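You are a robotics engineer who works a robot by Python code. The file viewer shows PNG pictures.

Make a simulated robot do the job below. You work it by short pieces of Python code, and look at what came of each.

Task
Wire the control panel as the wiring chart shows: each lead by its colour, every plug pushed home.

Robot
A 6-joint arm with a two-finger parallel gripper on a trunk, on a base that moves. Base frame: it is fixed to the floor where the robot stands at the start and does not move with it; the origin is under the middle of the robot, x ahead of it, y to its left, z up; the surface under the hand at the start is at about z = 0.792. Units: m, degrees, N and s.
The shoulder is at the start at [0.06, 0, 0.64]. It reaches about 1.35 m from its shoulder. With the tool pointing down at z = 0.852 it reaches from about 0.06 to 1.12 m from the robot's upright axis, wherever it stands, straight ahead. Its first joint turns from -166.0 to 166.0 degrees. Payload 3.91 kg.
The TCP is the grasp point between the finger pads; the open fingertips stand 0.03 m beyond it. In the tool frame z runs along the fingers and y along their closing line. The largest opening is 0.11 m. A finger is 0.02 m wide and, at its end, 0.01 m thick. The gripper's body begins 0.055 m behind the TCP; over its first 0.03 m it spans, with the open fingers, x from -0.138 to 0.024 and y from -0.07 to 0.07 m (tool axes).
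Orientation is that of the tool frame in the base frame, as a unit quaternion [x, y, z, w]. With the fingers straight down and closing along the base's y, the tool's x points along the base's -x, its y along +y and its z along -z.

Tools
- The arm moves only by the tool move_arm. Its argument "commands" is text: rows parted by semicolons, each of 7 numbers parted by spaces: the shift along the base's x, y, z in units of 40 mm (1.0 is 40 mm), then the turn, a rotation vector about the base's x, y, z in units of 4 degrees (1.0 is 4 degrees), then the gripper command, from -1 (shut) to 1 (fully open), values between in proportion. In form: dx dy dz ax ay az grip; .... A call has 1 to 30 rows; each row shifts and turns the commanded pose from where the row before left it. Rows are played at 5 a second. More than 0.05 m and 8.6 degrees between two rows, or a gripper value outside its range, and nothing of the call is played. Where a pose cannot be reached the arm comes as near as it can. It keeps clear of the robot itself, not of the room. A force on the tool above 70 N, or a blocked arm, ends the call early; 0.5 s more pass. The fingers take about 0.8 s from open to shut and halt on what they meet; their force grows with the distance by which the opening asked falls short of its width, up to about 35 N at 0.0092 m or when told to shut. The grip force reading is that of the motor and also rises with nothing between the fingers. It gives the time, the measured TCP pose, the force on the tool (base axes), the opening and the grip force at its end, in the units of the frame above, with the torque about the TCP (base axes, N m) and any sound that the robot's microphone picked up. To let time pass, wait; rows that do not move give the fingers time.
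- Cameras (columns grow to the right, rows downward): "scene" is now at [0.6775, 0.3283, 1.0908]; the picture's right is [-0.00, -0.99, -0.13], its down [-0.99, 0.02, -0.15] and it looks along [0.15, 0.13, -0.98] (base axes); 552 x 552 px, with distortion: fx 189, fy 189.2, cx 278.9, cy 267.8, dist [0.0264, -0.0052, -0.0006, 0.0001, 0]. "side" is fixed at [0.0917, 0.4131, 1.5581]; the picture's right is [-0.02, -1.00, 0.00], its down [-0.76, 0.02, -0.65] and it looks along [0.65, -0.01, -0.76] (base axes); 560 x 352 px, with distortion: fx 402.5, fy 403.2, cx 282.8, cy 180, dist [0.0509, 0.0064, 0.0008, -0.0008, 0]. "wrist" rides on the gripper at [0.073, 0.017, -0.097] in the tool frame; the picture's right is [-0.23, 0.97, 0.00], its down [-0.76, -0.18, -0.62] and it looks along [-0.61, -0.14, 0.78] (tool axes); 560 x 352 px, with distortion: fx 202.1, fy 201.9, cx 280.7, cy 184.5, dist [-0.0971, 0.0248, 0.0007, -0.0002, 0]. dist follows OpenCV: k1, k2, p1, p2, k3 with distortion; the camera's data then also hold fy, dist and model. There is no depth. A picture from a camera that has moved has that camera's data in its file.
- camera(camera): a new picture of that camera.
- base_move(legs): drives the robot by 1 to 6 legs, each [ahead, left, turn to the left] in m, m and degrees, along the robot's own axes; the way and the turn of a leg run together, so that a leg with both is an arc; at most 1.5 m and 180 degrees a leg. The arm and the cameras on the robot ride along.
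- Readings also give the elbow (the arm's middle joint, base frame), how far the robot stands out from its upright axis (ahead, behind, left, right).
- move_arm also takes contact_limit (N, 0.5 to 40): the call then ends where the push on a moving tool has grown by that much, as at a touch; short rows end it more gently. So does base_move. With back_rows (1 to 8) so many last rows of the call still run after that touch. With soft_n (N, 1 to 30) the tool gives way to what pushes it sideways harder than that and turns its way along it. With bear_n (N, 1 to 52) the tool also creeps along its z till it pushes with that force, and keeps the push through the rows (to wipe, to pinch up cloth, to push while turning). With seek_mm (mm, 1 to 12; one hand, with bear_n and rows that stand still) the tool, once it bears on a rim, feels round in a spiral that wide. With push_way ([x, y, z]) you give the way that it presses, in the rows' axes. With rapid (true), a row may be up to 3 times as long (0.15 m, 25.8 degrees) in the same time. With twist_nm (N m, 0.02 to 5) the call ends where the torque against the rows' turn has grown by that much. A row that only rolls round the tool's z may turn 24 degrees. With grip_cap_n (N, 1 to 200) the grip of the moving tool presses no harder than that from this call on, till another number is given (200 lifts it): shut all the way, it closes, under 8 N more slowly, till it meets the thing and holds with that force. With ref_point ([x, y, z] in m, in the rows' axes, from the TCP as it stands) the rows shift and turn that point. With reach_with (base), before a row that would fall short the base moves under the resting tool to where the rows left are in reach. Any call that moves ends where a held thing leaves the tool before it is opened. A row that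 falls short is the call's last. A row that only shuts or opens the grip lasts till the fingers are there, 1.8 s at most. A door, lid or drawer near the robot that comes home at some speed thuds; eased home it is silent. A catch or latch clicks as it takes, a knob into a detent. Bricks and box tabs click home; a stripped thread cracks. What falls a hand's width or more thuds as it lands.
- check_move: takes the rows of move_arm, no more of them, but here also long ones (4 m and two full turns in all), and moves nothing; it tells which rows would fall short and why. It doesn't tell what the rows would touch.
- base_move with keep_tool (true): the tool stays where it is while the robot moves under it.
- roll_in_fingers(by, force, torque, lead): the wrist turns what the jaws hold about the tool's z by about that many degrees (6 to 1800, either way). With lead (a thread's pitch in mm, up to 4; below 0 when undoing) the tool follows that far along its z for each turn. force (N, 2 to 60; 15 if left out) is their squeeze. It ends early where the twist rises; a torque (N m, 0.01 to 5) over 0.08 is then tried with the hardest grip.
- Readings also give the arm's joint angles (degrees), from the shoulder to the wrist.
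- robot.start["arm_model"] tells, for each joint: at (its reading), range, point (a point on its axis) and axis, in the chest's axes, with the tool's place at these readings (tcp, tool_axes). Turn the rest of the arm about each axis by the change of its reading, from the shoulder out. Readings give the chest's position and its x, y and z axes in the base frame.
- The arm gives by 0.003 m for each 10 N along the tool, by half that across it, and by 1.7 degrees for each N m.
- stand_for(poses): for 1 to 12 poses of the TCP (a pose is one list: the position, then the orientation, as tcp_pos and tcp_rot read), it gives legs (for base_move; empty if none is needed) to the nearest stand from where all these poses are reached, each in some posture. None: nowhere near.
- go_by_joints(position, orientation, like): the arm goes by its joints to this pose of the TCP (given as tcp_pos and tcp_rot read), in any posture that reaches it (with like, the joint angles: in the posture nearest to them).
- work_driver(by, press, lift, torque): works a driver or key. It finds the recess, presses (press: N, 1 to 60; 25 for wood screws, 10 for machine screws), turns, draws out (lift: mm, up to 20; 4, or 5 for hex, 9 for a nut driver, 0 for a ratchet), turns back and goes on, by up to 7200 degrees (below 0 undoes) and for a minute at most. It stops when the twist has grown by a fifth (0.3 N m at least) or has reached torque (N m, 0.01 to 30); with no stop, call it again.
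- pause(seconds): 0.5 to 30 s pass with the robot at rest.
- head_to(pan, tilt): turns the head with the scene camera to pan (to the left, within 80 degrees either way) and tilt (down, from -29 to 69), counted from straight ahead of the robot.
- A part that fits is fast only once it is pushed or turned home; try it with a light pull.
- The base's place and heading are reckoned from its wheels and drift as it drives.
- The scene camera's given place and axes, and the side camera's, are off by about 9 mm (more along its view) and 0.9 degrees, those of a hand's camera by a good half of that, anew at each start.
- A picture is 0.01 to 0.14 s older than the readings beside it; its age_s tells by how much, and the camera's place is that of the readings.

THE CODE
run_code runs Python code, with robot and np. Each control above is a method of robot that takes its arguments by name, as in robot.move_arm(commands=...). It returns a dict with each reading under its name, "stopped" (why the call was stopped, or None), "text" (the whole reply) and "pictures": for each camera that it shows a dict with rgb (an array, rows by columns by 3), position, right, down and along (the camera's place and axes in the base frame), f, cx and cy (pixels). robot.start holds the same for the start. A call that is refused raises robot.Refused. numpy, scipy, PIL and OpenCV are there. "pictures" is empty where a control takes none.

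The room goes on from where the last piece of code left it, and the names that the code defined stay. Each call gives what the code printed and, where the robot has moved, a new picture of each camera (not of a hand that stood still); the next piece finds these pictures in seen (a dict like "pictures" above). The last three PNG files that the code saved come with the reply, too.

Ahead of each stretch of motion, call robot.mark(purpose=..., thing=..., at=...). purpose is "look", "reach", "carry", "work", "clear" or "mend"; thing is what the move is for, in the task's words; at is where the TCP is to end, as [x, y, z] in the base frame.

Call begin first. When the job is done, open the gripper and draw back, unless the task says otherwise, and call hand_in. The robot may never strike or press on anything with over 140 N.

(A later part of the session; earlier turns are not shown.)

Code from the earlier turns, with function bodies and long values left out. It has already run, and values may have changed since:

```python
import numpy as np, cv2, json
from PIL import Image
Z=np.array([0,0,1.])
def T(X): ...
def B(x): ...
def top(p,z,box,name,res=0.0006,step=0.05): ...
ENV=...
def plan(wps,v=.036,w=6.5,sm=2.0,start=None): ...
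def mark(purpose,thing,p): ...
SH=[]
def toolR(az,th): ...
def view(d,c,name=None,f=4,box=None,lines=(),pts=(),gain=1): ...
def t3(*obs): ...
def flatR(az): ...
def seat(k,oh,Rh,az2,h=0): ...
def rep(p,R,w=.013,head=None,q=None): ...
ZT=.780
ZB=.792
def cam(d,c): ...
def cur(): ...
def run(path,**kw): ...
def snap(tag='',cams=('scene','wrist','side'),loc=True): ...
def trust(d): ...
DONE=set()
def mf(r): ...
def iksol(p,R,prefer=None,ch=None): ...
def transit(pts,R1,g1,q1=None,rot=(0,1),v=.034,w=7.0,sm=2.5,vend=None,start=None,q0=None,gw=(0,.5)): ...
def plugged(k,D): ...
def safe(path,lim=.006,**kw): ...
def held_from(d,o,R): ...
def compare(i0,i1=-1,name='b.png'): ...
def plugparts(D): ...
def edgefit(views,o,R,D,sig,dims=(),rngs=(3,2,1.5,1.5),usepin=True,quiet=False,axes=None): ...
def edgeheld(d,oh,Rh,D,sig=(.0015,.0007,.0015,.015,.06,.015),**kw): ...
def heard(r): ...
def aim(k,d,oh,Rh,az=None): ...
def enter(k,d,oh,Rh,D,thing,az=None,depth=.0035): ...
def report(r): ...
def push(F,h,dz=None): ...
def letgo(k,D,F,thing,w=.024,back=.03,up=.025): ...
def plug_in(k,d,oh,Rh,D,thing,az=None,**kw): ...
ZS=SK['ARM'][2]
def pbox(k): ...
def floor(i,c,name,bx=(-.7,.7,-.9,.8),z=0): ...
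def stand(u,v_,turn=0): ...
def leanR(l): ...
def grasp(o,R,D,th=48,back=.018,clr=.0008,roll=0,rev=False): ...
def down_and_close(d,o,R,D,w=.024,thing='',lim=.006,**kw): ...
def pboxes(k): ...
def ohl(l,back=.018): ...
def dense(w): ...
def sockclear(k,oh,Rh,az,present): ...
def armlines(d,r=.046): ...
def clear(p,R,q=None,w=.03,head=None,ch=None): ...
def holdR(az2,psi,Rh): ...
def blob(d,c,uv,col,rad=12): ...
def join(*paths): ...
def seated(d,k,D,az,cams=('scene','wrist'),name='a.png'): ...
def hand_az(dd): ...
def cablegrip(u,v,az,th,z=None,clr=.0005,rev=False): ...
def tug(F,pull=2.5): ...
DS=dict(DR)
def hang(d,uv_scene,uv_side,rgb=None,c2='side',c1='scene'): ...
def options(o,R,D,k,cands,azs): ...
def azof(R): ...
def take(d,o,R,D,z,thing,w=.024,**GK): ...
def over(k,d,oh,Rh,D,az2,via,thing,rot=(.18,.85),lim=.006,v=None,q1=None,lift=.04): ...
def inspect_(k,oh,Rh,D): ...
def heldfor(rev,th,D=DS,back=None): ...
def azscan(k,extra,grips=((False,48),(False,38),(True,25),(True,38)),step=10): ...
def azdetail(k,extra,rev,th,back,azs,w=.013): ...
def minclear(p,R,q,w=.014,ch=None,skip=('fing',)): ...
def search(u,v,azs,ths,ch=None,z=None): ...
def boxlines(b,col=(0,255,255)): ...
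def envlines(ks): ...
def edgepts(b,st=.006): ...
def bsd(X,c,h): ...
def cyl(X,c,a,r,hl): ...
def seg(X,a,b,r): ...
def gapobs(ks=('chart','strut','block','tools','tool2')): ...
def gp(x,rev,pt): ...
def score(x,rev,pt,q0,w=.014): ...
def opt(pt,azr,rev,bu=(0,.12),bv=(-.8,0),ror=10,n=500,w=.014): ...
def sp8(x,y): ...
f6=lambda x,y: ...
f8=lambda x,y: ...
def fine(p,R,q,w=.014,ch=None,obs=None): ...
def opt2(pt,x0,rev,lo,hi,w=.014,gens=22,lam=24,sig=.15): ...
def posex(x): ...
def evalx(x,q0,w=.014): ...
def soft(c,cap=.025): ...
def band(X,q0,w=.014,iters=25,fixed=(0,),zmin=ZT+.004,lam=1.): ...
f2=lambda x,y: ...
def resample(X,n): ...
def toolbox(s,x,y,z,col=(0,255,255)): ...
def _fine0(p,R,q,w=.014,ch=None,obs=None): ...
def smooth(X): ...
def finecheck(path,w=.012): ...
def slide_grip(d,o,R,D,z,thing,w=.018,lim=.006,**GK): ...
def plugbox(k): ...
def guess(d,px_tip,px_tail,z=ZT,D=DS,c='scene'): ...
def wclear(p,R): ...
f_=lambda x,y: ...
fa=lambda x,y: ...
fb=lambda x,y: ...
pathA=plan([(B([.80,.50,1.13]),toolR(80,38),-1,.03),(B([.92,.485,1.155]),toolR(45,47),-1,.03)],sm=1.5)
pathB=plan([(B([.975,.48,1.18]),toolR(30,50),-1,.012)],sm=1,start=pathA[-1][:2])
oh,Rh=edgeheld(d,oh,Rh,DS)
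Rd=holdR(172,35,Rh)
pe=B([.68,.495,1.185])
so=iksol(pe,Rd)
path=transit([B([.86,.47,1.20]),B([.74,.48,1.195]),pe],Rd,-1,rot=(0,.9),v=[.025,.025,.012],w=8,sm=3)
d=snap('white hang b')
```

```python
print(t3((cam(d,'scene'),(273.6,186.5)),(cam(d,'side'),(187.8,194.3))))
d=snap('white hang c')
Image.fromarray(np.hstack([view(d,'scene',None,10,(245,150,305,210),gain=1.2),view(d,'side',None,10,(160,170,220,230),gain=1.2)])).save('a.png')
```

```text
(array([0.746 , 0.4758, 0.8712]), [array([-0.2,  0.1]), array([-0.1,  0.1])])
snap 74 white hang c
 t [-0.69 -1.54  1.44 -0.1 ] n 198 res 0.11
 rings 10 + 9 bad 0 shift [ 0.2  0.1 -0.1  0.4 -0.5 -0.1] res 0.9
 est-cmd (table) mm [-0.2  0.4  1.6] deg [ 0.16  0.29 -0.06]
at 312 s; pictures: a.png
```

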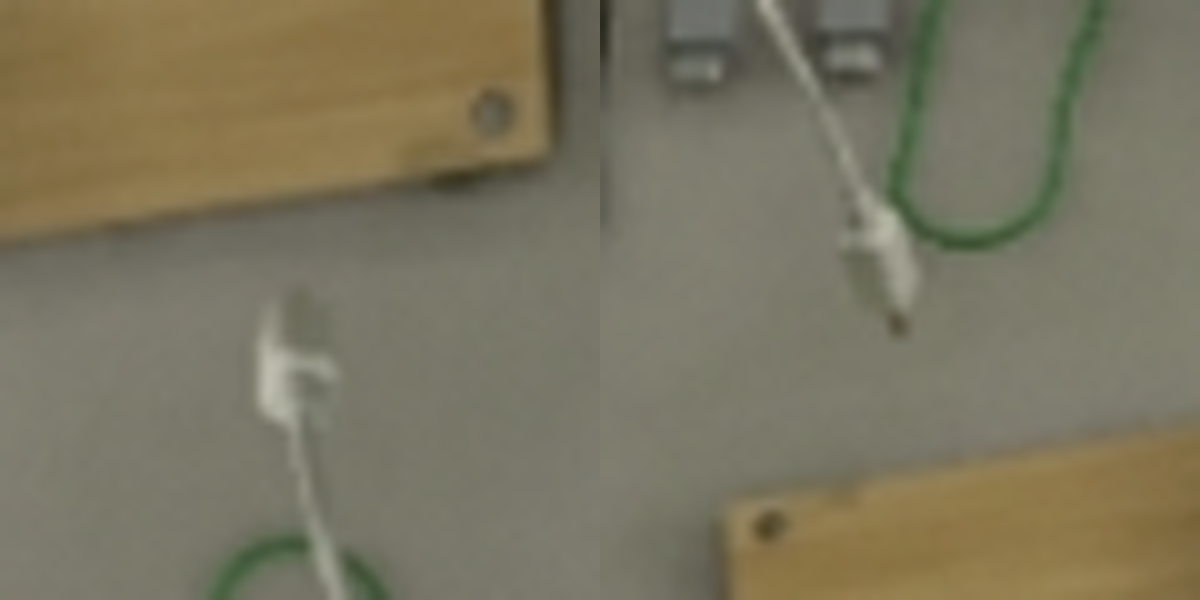

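```python
X=np.array([.746,.4758,.871]);trust(d);p0,R0=cur();oh=np.array([-.0067,0,.0379]);Rh=leanR(41.3)
sh=B([.729-X[0],.482-X[1],0]);dz=X[2]-.027-ZB
ps,Rs=seat('SENSOR',oh,Rh,172);pe=ps+.028*Z;print(T(pe),T(sh),dz)
p2=p0+sh-(dz+.004)*Z
wps=[(p0+sh-(dz-.018)*Z,R0,-1,.012),(p2,R0,-1,.010),(p2+B([-.055,-.028,-.025]),holdR(172,30,Rh),-1,.02),(B([.555,.435,1.03]),holdR(172,20,Rh),-1,.026),(B([.53,.42,.95]),holdR(172,8,Rh),-1,.028),(pe+.02*Z,Rs,-1,.026),(pe,Rs,-1,.012)]
path=plan(wps,sm=2)
if safe(path,.01):
    mark('carry','first white plug',pe);r=run(path+[path[-1]]);d,o2,R2=inspect_('SENSOR',oh,Rh,DS)
```

```text
[0.5266 0.4128 0.8718] [-0.017   0.0062  0.    ] 0.051999999999999935
22 rows; ikerr 0.0000 q end [-66.  -0. 119. -58.  52. -83.] max dq [1. 2. 5. 6. 4. 6.] | J5 [52. 97.]
  clear: {'fing': '31 sensor@21'}
t 317.2 tcpT [0.5266 0.4137 0.8707] F(T) [-0.5 -0.3  0. ] tq [0.01, -0.01, 0.03] w 0.0109 gf 34.7 stop: None
snap 75 above SENSOR
 t [-0.72 -1.39  1.14  0.07] n 198 res 0.16
 rings 1 + 7 bad 0 shift [ 0.1 -0.1 -0.7  0.3 -0.  -0.9] res 0.2
 est-cmd (table) mm [ 0.4  0.6 -1.5] deg [-0.05  0.22  0.02]
 edge fit: moved mm [-0.2  0.1 -0.6] deg [ 0.  -2.4  0.4] +- [0.1 0.1 0.2] [0.7 0.9 0.2] {'scene': 152, 'wrist': 20} res 0.20 {}
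 in hand [-6.2  0.1 38.1] lean 38.9 side 0.4 roll -0.0 tip [-17.    0.2  46.9]
tip-socket [ 0.1954  0.4281 12.6427] prior tip [-17.2   0.   47.1]
at 317 s; pictures: scene, wrist, side, a.png
```

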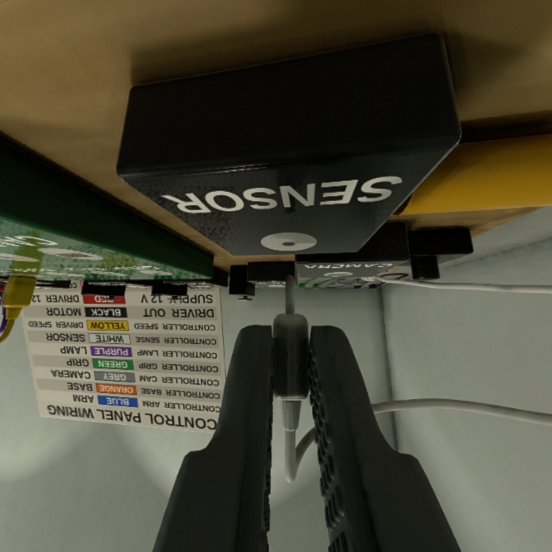

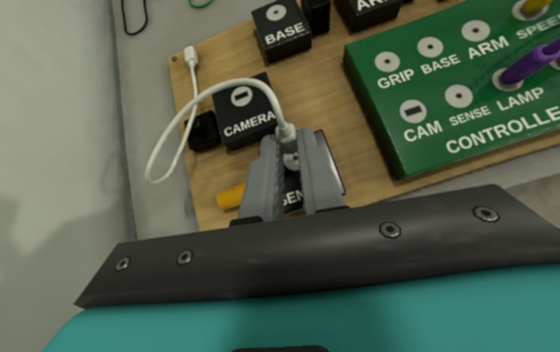

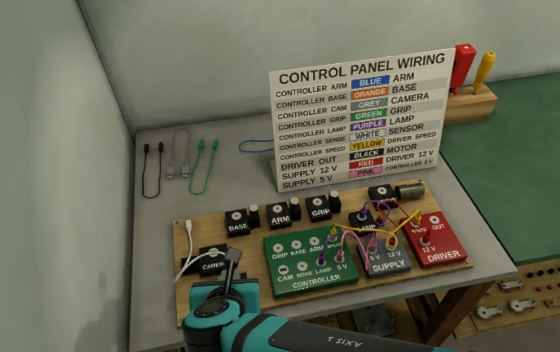

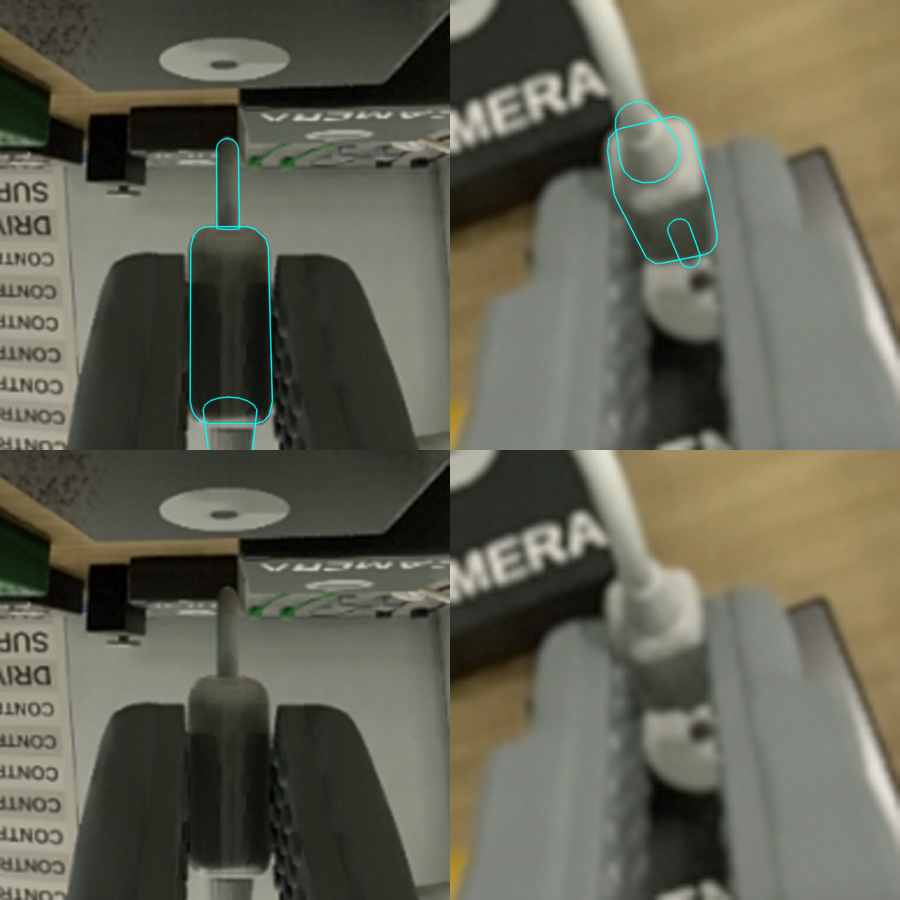

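```python
Rh=leanR(40);oh=np.array([-.0171,.0001,.047])-Rh[:,0]*DS['Lp'];rep(*seat('SENSOR',oh,Rh,172),.02)
r=plug_in('SENSOR', d, oh, Rh, DS, 'white plug in SENSOR',az=172,w=.022,back=.035,up=.025)
print(DONE);d=SH[-1]
if r:seated(d,'SENSOR',DS,172);top(cam(d,'side'),ZT+.005,(.60,1.06,.30,.62),'b.png',res=.0005,step=.02)
```

```text
q [-66.   1. 121. -63.  50. -77.] err 0.0000 {'fing': '2 sensor', 'head': '33 table'}
shift [ -1.4  -0.4 -27.2]
t 318.9 tcpT [0.526  0.4119 0.8547] F(T) [1.3 1.2 1.5] tq [0.05, -0.06, 0.03] w 0.0109 gf 35.1 stop: None
    mean force: [0.97, 0.88, 0.86]
   F [1.1 0.7 0.9] front h 11.8 []
t 321.0 tcpT [0.5245 0.4128 0.8433] F(T) [3.1 0.9 9.7] tq [0.06, -0.31, 0.05] w 0.0109 gf 35.4 stop: None
    mean force: [2.41, 0.72, 10.36]
    heard: snap
   F [ 2.5  0.2 10.4] front h 0.6 ['heard: snap']
t 322.1 tcpT [0.5248 0.4129 0.8435] F(T) [ 1.8 -0.1  2.1] tq [0.07, -0.09, 0.0] w 0.0109 gf 35.4 stop: None
    mean force: [1.57, 0.87, 2.52]
   pull [1.7 0.5 2.5] rose 0.2 []
t 323.0 tcpT [0.5259 0.4132 0.8432] F(T) [-0.8  0.6 -5.1] tq [0.03, 0.16, 0.0] w 0.0109 gf 35.0 stop: None
    mean force: [0.4, 1.46, -3.63]
   pull [ 0.7  1.4 -3.6] rose -0.3 []
t 323.7 tcpT [0.5256 0.4129 0.8428] F(T) [ 1.   0.9 -0.8] tq [0.01, 0.02, 0.0] w 0.0219 gf 0.0 stop: None
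t 325.2 tcpT [0.4995 0.4164 0.8889] F(T) [-0.5 -0.2 -1. ] tq [0.01, -0.01, -0.02] w 0.0219 gf 0.1 stop: None
snap 76 left SENSOR
 t [-0.77 -1.65  1.09 -0.18] n 198 res 0.36
 rings 3 + 6 bad 0 shift [-0.2  0.1 -0.1  0.2  0.9 -1.1] res 0.4
 est-cmd (table) mm [-0.3 -0.6  0.4] deg [-0.09 -0.28  0.08]
{'cLAMP', 'd12V', 'c5V', 'cSPEED', 'SENSOR', 's12V', 'dSPEED', 's5V', 'LAMP'}
 edge fit: moved mm [-0.8 -0.4  0.2] deg [-0.2 -0.1 -0.7] +- [0.2 0.2 0.3] [2.4 0.9 0.5] {'scene': 93, 'wrist': 33} res 0.43 {}
SENSOR front face over the socket, mm [-0.2  0.4  0.8]
at 325 s; pictures: scene, wrist, side, a.png, b.png
```

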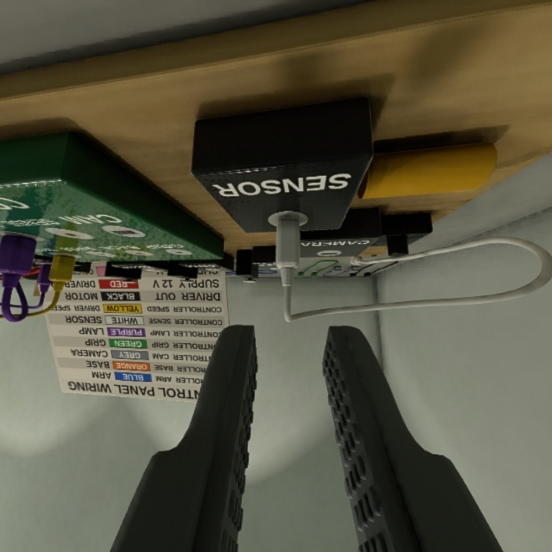

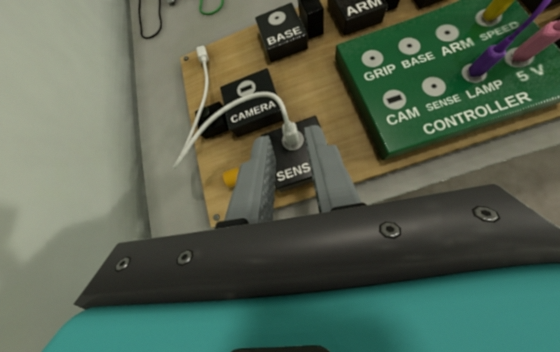

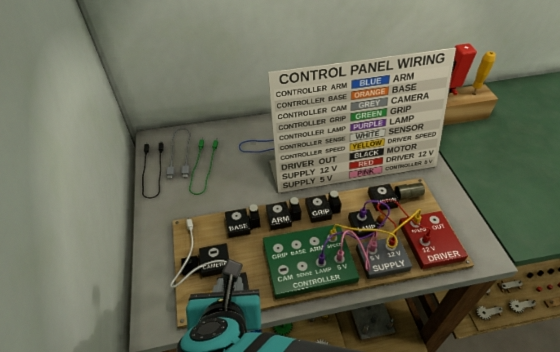

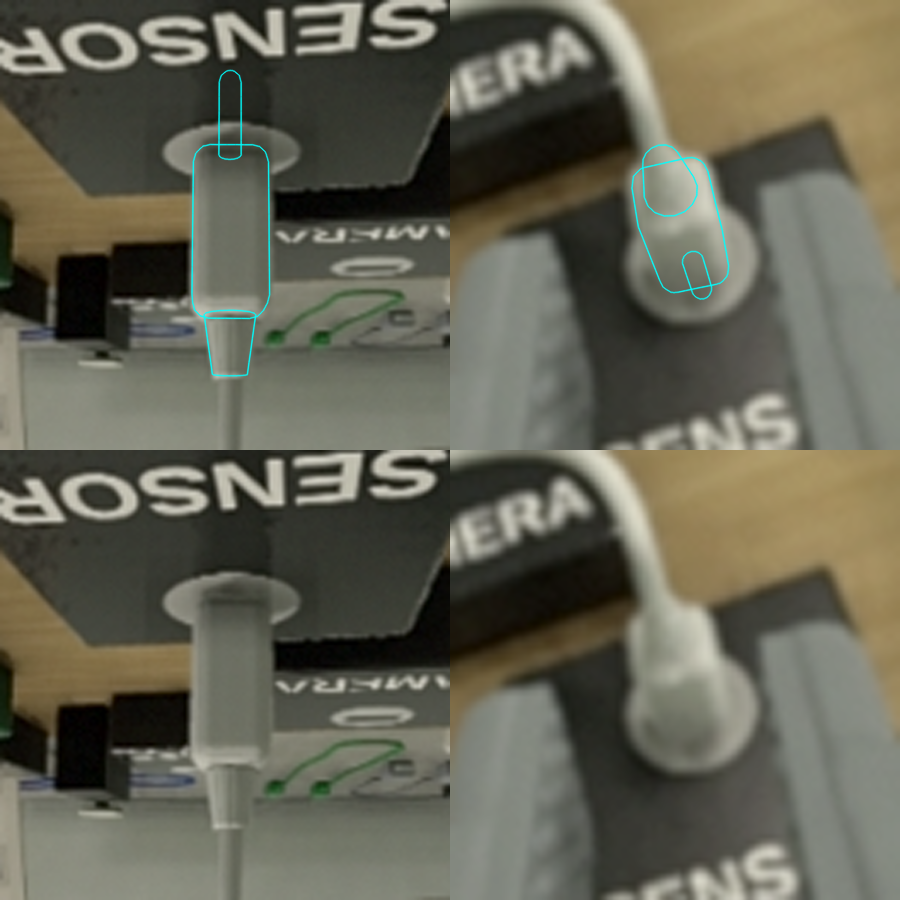

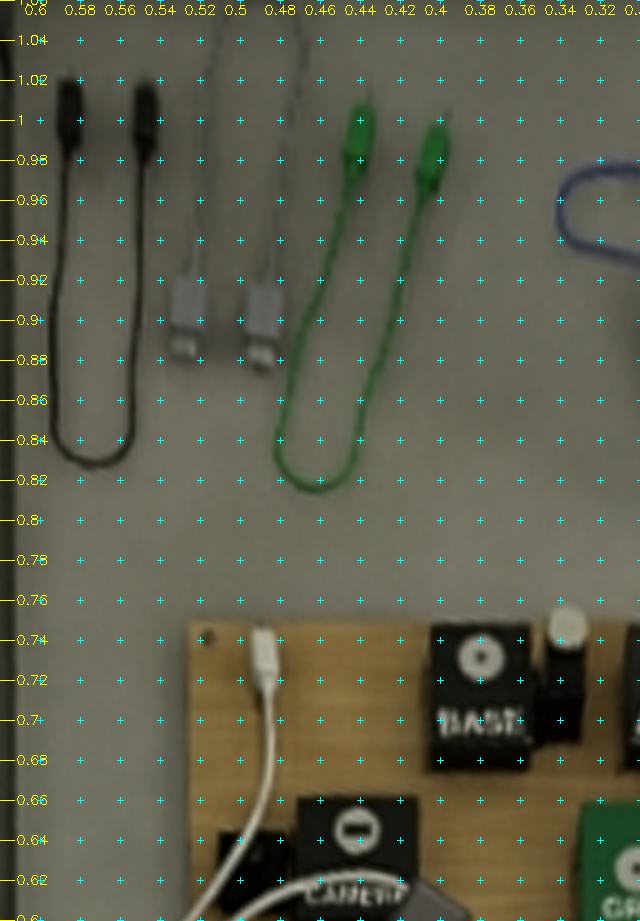

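```python
azscan('cGRIP',['GRIP'],grips=((False,36),(False,40),(False,44),(True,25),(True,32)))
E0=dict(ENV);ENV['PGRIP']=plugbox('GRIP')
for az in (100,115,130,145):
    for rev,th in ((False,40),(False,44),(False,48),(True,25),(True,32)):
        pg,Rg=grasp(B([.578,.30,ZS+.0057]),flatR(az),DS,th=th,back=.022 if rev else .019,rev=rev);c=clear(pg,Rg,None,.022);c.pop('fing');m=min(c,key=lambda k:c[k][0]);print(az,'rev' if rev else 'nor',th,m,'%.0f'%(c[m][0]*1000),c[m][1],end=' | ')
    print()
del ENV['PGRIP']
azscan('cARM',['GRIP','cGRIP','ARM'],grips=((False,48),(False,52),(True,38)));azscan('cBASE',['GRIP','cGRIP','ARM','cARM','BASE'],grips=((False,48),(False,52),(True,38)))
azscan('ARM',['GRIP','cGRIP'],grips=((False,40),(False,48),(True,38)));azscan('BASE',['GRIP','cGRIP','ARM','cARM'],grips=((False,40),(False,48)))
```

```text
cGRIP + GRIP nor 36 
  cGRIP + GRIP nor 40 
  cGRIP + GRIP nor 44 
  cGRIP + GRIP rev 25 -180:19 -170:12 160:11 170:17
  cGRIP + GRIP rev 32 -180:28 -170:15 -80:4 10:15 20:15 30:15 40:5 50:5 60:15 70:20 110:6 150:9 160:11 170:24
100 nor 40 wcam 14 Ps5V | 100 nor 44 wcam 7 Ps5V | 100 nor 48 wcam 4 Ps5V | 100 rev 25 head -5 PcSPEED | 100 rev 32 head -6 PcSPEED | 
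115 nor 40 body 17 Pc5V | 115 nor 44 body 12 Pc5V | 115 nor 48 body 7 Pc5V | 115 rev 25 head -3 PcSPEED | 115 rev 32 head -3 PcSPEED | 
130 nor 40 body 21 PcSPEED | 130 nor 44 wcam 11 sv1 | 130 nor 48 wcam 1 sv1 | 130 rev 25 head 4 PcSPEED | 130 rev 32 head -0 sv2 | 
145 nor 40 wcam 5 PGRIP | 145 nor 44 wcam -5 PGRIP | 145 nor 48 wcam -16 PGRIP | 145 rev 25 head 12 sv2 | 145 rev 32 head -0 sv2 | 
  cARM + GRIP,cGRIP,ARM nor 48 -180:5 80:6 90:7 100:6 110:9 120:9 130:6
  cARM + GRIP,cGRIP,ARM nor 52 -180:8 -170:5 80:5 90:6 100:5 110:13 120:9 130:7 140:4 150:4 160:4 170:6
  cARM + GRIP,cGRIP,ARM rev 38 30:12 40:9 70:4 80:10 90:10 100:10 110:7 120:9 130:6
  cBASE + GRIP,cGRIP,ARM,cARM,BASE nor 48 -180:7 -170:4 170:4
  cBASE + GRIP,cGRIP,ARM,cARM,BASE nor 52 -180:8 -170:5 170:4
  cBASE + GRIP,cGRIP,ARM,cARM,BASE rev 38 -180:6 -170:4 170:6
  ARM + GRIP,cGRIP nor 40 
  ARM + GRIP,cGRIP nor 48 40:4 50:4 60:5 70:7 80:9 90:9 100:9 110:8 120:5 130:4 140:4
  ARM + GRIP,cGRIP rev 38 -180:4 30:5 60:5 70:6 80:7 90:8 100:7 110:6 120:5 150:5 160:8 170:10
  BASE + GRIP,cGRIP,ARM,cARM nor 40 -10:6 0:9 10:9 20:9 30:9 40:11 50:13 60:15 70:13 80:5 100:5
  BASE + GRIP,cGRIP,ARM,cARM nor 48 -10:7 0:9 10:9 20:9 30:9 40:11 50:13 60:16 70:19 80:23 90:24 100:19 110:9 120:9 130:9 140:9 150:8
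at 325 s; pictures: none, as the robot has not moved
```

```python
import inspect, time
names=[k for k,v in globals().items() if callable(v) and getattr(v,'__module__',None) in (None,'__main__',globals().get('__name__')) and inspect.isfunction(v)]
have=[];no=[]
for n in names:
    try: inspect.getsource(globals()[n]);have.append(n)
    except Exception: no.append(n)
print('have',have);print('no',no)
import linecache
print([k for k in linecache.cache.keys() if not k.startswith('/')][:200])
print(transit.__code__.co_filename, take.__code__.co_filename)
```

```text
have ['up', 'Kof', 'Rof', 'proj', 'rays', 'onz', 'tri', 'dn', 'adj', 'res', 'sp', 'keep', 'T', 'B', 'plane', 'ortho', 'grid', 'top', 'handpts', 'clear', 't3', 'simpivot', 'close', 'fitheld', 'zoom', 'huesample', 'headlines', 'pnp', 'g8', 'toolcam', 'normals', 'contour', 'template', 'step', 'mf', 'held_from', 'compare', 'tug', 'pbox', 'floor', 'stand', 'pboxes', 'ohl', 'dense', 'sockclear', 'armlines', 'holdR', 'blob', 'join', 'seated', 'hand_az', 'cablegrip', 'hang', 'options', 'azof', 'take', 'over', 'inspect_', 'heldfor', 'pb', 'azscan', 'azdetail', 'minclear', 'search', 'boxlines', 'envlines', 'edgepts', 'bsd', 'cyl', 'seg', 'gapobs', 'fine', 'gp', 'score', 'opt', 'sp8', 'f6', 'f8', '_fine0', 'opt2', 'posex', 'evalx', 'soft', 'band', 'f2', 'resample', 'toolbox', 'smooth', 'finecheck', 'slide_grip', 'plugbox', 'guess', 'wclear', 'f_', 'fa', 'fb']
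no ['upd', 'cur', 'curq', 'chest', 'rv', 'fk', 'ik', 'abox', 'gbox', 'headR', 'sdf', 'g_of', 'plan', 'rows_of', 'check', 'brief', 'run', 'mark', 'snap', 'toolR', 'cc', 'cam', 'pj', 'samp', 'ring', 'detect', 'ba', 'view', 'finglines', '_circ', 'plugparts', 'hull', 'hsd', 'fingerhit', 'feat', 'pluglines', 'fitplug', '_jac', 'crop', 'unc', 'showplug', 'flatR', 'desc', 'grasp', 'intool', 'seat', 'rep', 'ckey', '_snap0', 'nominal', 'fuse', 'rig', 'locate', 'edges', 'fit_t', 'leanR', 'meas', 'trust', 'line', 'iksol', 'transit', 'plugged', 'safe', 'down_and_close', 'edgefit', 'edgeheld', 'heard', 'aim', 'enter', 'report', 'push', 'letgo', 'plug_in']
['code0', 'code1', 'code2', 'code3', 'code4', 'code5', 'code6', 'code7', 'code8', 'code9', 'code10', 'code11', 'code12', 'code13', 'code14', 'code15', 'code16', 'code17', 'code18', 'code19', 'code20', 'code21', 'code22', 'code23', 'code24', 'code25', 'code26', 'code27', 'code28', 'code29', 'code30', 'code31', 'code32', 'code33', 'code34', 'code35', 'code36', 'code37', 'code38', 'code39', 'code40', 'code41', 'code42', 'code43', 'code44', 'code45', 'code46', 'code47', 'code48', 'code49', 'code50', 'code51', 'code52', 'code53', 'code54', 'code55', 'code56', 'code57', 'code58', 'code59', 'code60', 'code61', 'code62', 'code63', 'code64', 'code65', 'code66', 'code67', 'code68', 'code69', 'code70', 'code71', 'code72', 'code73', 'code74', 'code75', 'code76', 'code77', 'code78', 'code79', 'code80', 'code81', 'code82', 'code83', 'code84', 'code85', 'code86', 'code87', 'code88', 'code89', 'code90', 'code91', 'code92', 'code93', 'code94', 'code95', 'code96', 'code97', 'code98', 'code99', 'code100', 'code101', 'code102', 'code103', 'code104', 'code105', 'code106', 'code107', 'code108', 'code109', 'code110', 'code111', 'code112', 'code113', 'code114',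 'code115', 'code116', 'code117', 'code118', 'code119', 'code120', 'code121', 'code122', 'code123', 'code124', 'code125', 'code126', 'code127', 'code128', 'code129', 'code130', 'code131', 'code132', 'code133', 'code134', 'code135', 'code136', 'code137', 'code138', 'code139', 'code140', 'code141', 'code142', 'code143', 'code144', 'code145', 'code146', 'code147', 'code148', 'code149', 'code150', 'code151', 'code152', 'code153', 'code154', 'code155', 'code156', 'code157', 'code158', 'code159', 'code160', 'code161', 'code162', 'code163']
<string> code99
at 325 s; pictures: none, as the robot has not moved
```

```python
import re
def findsrc(n):
    best=None
    for i in range(0,164):
        L=linecache.cache['code%d'%i][2]
        for j,l in enumerate(L):
            if re.match(r'def %s\('%n,l):
                k=j+1
                while k<len(L) and (L[k].startswith((' ','\t')) or L[k].strip()==''):k+=1
                best=(i,''.join(L[j:k]))
    return best
for n in ['snap','trust','transit','line','safe','run','check','grasp','down_and_close','plug_in','aim','enter','push','tug','letgo','seat','rep','iksol','plugged','toolR','flatR','leanR','holdR','cablegrip','slide_grip','hang','join','held_from','seated']:
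    b=findsrc(n);print('#',n,b[0] if b else None);print(b[1].rstrip() if b else '')
```

```text
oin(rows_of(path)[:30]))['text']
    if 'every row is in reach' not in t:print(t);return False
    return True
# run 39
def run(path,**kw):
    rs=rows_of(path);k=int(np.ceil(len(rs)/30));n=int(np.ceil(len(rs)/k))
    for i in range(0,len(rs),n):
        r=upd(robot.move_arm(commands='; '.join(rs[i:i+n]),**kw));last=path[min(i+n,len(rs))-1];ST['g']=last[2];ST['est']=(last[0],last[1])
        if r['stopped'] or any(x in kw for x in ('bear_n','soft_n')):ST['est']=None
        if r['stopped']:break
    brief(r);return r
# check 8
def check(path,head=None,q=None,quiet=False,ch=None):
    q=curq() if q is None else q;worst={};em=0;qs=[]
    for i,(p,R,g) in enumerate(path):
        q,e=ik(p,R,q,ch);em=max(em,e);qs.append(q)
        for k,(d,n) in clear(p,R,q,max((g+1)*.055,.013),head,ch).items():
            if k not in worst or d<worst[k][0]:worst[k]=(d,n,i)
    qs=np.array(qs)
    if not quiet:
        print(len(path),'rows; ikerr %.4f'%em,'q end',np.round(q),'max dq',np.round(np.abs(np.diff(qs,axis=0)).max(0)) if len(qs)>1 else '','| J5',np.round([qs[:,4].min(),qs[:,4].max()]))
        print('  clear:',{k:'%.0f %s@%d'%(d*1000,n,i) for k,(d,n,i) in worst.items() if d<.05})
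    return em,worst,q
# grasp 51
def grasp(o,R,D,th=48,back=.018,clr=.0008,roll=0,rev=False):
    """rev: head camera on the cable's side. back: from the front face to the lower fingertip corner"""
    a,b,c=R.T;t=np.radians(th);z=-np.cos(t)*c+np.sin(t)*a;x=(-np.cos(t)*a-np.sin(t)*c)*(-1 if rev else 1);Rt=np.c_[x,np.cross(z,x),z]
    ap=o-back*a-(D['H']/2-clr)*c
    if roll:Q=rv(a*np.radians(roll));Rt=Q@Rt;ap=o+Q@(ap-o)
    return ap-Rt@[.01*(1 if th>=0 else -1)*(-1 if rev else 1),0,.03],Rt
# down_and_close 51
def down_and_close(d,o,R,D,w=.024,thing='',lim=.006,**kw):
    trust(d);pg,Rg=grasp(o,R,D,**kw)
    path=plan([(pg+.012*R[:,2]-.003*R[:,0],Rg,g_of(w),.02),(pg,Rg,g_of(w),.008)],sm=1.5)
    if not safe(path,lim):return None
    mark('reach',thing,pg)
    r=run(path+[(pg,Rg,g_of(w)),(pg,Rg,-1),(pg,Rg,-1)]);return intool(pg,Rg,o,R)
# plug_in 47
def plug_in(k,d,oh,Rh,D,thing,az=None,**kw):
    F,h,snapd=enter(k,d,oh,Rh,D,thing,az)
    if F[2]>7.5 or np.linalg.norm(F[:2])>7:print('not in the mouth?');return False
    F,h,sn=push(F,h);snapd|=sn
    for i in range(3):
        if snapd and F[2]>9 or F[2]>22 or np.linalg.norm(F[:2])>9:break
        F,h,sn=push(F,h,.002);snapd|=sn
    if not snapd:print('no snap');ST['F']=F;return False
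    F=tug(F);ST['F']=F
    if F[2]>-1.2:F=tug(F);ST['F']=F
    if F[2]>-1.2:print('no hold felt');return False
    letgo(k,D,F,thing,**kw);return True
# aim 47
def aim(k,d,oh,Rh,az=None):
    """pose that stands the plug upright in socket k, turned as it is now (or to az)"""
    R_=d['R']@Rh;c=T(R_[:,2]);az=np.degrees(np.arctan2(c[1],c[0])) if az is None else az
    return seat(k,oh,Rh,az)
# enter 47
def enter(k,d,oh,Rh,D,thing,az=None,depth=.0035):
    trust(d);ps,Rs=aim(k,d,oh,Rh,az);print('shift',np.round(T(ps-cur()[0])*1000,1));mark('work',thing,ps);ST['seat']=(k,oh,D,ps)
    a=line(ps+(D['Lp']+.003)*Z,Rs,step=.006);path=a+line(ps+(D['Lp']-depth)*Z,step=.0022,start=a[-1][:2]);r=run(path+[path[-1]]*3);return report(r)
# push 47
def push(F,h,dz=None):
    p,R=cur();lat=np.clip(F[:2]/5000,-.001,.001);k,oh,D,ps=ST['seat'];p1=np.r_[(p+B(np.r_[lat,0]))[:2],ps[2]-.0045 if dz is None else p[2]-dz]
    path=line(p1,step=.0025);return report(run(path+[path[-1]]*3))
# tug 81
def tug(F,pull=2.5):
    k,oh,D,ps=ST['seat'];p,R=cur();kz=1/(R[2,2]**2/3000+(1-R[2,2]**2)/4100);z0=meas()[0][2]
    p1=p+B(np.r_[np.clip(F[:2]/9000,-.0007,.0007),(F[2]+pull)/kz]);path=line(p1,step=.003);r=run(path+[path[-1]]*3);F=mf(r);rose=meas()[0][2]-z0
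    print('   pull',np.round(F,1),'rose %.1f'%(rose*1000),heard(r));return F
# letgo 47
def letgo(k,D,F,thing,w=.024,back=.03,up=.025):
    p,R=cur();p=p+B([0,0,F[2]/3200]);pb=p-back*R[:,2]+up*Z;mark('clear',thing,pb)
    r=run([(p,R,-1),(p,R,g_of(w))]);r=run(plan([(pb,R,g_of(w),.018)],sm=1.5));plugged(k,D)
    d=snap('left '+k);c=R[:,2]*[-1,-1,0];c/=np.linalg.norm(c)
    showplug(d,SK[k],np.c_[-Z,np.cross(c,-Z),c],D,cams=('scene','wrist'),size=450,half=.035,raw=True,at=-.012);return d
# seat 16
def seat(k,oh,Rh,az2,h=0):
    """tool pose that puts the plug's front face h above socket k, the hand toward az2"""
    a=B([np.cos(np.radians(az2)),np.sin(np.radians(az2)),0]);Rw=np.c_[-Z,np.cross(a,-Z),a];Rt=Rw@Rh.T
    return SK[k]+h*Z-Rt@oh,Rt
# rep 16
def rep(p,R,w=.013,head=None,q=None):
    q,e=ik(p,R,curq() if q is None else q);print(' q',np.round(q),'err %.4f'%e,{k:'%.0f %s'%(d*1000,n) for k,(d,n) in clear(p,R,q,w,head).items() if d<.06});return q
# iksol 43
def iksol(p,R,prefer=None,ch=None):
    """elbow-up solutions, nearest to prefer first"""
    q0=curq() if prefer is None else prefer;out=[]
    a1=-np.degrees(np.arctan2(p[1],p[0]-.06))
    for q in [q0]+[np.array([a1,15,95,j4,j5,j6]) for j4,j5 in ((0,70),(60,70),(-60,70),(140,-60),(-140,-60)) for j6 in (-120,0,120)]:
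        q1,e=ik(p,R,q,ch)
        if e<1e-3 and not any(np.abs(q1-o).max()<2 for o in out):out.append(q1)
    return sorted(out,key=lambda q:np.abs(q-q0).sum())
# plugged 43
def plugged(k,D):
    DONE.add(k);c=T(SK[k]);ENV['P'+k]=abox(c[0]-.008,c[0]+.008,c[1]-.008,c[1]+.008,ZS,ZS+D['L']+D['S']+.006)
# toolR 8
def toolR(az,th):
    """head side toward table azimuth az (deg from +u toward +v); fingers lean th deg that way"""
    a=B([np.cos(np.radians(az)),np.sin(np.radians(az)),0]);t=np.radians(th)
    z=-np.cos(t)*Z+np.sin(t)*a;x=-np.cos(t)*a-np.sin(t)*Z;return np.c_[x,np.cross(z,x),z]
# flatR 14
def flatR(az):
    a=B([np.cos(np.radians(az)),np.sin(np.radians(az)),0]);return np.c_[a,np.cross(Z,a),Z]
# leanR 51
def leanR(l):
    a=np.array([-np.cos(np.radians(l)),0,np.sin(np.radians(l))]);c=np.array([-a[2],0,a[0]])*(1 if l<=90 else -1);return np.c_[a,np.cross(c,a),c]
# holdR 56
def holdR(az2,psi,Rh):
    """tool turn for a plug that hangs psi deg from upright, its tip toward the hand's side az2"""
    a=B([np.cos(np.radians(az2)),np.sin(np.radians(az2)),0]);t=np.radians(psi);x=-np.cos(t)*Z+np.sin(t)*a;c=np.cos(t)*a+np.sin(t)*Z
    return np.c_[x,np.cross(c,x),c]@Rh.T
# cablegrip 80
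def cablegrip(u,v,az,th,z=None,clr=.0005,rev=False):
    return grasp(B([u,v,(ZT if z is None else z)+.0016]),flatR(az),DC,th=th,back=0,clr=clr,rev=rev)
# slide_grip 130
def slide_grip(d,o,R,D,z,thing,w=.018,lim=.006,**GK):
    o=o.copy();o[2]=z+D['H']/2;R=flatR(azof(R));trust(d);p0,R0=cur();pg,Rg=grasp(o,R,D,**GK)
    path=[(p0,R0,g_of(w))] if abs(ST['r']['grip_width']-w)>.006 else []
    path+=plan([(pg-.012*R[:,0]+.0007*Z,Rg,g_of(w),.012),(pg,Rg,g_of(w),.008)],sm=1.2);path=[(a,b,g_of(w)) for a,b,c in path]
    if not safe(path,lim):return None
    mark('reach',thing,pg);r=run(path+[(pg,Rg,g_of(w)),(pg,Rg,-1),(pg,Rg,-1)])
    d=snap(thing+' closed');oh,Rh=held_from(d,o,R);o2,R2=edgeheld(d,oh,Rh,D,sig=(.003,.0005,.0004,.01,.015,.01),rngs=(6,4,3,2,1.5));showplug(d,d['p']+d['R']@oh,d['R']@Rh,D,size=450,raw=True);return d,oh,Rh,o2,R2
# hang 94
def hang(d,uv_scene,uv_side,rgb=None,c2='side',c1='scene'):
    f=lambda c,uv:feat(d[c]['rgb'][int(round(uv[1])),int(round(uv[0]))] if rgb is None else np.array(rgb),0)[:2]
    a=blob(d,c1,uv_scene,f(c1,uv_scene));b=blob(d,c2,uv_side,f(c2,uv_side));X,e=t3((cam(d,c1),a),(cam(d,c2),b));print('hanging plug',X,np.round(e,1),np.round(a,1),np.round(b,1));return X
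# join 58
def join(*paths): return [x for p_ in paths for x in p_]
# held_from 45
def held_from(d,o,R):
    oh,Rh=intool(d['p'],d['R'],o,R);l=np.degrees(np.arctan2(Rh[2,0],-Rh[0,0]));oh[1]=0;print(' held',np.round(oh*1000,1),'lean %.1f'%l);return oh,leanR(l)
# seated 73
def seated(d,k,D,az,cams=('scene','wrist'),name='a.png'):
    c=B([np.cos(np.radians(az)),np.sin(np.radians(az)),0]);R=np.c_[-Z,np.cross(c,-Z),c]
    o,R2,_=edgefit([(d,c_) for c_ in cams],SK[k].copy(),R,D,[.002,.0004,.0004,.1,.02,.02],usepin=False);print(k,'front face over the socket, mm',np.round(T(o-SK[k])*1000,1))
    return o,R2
at 325 s; pictures: none, as the robot has not moved
```

```python
for n in ['clear','handpts','edgefit','edgeheld','guess','options','azscan','azdetail','sockclear','pb','plugbox','wclear','plugparts','showplug','view','crop','top','desc','t3','mark','heldfor','close','plan','rows_of','fine','finecheck','opt2','posex','evalx','band','smooth','resample','gp','score']:
    b=findsrc(n);print('#',n,b[0] if b else None);print(b[1].rstrip() if b else '')
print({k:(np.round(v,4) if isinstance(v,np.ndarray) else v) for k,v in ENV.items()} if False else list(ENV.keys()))
```

```text
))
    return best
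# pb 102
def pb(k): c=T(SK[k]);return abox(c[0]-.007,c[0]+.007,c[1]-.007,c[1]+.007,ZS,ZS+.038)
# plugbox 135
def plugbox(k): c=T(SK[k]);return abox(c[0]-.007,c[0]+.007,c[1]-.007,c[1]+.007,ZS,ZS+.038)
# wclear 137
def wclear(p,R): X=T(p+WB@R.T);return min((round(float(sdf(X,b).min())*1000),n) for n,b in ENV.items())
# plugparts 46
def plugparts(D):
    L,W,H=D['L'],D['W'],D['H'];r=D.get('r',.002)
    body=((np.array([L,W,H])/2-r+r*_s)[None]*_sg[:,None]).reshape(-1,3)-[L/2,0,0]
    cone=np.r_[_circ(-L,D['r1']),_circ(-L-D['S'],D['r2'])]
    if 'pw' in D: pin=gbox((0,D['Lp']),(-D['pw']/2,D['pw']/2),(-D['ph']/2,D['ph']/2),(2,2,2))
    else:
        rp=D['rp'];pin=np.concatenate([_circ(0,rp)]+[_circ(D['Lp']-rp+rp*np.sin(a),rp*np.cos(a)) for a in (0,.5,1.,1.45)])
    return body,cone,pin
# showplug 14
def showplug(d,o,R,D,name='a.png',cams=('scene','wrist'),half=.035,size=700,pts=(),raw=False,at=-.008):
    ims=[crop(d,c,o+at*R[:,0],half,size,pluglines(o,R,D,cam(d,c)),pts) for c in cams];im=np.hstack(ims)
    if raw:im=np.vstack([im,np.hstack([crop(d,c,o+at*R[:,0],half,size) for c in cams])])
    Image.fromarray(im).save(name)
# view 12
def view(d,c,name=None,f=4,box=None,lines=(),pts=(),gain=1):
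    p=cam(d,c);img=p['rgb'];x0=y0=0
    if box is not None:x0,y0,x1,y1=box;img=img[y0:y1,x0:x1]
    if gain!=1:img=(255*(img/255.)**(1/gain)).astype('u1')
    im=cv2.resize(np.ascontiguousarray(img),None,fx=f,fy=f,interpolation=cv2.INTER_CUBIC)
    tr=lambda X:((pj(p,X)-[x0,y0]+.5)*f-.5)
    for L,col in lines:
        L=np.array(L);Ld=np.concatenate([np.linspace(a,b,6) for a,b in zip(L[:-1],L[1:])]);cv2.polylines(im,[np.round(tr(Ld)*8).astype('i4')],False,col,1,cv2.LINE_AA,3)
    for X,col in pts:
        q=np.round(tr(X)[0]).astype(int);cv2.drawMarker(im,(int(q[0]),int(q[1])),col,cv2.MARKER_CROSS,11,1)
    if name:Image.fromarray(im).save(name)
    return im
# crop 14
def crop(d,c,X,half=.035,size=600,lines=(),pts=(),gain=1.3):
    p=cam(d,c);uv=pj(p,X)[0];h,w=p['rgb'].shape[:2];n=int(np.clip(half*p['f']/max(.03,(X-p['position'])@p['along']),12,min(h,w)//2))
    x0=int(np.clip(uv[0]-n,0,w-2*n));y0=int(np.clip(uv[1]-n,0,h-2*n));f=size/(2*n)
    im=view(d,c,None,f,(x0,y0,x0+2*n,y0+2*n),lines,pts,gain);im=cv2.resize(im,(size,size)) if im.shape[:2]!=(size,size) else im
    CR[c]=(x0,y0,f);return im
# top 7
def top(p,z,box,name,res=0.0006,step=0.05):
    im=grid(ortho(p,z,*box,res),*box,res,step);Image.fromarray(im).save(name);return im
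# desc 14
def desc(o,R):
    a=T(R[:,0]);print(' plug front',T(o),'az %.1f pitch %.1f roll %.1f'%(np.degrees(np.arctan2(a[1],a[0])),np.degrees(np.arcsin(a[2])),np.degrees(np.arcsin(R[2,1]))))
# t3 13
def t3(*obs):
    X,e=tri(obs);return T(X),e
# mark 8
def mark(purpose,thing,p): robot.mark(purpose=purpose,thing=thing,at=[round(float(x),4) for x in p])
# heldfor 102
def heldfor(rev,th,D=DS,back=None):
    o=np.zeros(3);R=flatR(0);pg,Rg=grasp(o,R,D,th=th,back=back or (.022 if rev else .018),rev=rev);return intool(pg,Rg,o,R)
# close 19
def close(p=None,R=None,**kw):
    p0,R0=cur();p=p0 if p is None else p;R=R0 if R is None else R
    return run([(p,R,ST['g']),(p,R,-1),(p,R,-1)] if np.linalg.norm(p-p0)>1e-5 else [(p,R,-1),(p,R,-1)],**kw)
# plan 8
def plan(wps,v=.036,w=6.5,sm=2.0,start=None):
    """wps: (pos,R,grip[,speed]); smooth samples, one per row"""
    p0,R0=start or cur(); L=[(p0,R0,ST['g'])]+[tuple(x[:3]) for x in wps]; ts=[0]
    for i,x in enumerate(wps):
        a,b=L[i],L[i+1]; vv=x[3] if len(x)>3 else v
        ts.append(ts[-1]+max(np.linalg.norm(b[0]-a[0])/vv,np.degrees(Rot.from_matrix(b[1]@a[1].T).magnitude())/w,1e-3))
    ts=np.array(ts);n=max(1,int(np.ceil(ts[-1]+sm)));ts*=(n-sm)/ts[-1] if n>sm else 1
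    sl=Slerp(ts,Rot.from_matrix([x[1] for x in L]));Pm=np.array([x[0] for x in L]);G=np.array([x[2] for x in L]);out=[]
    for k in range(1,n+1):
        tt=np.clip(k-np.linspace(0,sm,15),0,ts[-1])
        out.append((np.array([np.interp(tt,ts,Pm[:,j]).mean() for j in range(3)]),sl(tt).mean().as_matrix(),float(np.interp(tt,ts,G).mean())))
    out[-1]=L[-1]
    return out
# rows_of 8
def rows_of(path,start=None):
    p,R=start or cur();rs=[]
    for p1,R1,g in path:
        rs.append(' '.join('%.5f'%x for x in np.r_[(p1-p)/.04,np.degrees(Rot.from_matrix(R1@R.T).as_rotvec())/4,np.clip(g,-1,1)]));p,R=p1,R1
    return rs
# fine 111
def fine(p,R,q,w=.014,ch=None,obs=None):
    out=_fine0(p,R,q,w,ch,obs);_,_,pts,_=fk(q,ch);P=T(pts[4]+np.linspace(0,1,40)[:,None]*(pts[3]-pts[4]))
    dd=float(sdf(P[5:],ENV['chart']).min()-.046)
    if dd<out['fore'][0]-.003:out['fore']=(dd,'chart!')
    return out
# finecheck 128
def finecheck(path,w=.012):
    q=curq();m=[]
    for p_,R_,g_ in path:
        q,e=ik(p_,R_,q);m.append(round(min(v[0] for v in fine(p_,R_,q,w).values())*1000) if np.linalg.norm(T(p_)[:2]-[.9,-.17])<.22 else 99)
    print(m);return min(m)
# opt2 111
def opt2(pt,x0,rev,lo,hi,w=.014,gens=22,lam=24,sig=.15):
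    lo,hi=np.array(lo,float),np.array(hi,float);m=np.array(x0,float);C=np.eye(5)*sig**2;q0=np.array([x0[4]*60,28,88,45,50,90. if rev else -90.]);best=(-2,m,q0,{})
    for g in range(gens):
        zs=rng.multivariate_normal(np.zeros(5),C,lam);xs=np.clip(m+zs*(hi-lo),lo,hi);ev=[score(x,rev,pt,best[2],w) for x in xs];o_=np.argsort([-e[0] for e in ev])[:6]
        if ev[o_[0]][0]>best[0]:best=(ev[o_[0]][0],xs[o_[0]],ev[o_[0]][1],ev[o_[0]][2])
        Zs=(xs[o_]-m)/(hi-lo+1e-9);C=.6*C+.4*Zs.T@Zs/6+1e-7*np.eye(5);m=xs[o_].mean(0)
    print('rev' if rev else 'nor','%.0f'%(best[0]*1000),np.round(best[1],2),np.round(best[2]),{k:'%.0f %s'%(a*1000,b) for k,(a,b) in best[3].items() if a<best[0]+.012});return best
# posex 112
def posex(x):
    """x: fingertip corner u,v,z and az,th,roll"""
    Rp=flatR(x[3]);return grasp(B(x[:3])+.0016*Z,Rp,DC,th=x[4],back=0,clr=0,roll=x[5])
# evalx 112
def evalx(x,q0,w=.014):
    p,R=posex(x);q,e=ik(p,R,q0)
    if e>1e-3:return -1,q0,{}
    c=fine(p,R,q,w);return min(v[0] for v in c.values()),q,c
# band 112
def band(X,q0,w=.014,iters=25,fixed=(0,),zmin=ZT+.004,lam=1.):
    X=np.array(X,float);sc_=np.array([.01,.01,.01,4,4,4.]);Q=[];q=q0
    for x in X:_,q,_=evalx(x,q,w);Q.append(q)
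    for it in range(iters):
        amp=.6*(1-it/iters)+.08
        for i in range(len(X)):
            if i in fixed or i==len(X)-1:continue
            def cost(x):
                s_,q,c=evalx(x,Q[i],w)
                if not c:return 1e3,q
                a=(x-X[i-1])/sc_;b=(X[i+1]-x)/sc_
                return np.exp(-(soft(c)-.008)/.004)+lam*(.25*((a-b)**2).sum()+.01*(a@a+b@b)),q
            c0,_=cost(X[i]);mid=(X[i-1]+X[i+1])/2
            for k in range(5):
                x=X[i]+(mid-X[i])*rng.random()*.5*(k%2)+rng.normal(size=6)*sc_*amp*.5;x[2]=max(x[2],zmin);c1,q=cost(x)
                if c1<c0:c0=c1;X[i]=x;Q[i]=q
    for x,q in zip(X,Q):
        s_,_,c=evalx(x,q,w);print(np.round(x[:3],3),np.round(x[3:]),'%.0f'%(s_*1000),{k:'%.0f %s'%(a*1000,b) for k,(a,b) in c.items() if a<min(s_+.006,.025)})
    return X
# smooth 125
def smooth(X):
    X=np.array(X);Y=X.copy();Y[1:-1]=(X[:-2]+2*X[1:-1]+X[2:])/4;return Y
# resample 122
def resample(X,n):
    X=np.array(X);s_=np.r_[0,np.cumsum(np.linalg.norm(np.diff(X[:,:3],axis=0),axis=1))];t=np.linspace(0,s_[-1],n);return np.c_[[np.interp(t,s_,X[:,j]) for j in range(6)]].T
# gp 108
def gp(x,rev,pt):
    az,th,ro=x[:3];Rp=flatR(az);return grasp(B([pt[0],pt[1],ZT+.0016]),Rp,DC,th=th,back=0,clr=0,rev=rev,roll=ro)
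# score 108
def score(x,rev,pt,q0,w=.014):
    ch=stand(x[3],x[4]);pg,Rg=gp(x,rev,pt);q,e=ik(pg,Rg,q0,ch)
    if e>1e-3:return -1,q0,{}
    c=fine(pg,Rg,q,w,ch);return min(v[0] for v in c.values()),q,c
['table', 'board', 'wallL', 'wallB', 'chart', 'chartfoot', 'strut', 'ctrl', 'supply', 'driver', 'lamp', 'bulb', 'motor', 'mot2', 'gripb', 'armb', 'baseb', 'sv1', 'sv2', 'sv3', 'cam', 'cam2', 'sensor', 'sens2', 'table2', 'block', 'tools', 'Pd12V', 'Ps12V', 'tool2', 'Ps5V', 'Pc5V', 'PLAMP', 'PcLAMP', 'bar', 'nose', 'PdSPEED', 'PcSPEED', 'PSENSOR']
at 325 s; pictures: none, as the robot has not moved
```

```python
for n in ['snap','trust','transit','line','safe','clear','handpts','edgeheld']:
    b=findsrc(n);print('#',n,b[0] if b else None);print(b[1].rstrip() if b else '')
```

```text
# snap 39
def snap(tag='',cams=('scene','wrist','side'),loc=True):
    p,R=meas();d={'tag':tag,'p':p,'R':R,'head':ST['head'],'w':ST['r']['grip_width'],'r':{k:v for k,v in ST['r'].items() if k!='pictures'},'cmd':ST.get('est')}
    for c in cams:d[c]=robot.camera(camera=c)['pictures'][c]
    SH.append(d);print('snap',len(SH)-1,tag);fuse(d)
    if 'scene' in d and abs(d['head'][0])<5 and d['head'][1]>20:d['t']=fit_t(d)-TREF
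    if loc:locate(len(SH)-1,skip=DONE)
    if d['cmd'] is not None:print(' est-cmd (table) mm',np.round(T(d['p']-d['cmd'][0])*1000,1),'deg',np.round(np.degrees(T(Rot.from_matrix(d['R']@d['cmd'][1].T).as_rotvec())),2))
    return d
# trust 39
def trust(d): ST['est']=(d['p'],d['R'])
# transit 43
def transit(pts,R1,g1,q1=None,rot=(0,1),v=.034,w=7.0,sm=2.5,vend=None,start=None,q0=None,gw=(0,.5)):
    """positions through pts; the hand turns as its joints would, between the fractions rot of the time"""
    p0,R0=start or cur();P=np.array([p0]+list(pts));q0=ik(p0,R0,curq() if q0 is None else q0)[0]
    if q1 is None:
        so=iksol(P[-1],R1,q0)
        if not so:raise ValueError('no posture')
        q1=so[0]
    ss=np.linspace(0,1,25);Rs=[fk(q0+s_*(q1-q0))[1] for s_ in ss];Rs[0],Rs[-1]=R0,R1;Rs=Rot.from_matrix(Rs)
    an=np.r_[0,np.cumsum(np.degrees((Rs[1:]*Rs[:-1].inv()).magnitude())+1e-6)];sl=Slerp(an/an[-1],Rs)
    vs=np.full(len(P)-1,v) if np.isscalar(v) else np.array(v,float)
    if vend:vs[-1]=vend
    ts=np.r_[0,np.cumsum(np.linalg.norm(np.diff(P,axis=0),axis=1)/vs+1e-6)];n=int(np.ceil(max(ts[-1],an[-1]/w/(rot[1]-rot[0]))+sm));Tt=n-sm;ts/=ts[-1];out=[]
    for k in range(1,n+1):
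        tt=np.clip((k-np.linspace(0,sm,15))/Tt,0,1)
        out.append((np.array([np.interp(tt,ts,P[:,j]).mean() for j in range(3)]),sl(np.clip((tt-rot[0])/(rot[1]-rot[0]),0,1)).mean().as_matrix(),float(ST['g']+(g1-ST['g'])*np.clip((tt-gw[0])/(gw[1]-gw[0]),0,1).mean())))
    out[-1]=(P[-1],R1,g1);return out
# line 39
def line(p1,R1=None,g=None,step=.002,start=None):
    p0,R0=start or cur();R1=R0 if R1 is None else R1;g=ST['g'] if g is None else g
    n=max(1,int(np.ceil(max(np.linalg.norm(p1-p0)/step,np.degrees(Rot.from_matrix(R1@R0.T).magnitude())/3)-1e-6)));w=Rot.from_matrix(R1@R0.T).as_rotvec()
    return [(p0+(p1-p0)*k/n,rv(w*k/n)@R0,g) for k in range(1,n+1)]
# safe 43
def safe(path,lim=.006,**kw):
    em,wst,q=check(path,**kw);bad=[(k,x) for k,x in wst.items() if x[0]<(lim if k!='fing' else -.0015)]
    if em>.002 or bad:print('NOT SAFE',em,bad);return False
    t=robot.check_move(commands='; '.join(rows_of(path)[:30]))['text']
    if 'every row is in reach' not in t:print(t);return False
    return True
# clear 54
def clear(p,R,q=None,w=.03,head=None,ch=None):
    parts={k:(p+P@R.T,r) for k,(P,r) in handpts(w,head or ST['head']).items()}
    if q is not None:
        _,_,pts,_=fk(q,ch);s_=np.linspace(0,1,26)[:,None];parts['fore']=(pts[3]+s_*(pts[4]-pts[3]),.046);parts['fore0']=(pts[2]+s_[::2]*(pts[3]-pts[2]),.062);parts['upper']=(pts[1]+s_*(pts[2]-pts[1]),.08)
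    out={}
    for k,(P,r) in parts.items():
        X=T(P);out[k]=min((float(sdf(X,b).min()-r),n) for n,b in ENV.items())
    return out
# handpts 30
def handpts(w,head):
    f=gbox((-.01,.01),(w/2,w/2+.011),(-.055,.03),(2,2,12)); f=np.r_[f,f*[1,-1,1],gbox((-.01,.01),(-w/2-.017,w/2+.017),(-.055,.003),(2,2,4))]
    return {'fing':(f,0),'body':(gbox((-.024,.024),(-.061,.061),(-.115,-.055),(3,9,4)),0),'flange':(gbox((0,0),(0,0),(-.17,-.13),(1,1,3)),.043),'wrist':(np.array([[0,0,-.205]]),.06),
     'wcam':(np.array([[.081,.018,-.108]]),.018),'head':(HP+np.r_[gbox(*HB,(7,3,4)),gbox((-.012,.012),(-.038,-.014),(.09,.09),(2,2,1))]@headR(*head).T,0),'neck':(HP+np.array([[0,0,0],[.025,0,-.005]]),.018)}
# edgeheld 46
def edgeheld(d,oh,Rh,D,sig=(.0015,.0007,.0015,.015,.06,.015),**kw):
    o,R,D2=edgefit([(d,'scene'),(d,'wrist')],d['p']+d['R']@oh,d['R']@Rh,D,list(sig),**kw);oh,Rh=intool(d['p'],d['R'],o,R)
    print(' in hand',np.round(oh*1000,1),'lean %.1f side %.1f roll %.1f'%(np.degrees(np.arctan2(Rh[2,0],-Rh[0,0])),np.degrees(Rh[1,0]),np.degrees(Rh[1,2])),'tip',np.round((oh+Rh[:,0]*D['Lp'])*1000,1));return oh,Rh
at 325 s; pictures: none, as the robot has not moved
```

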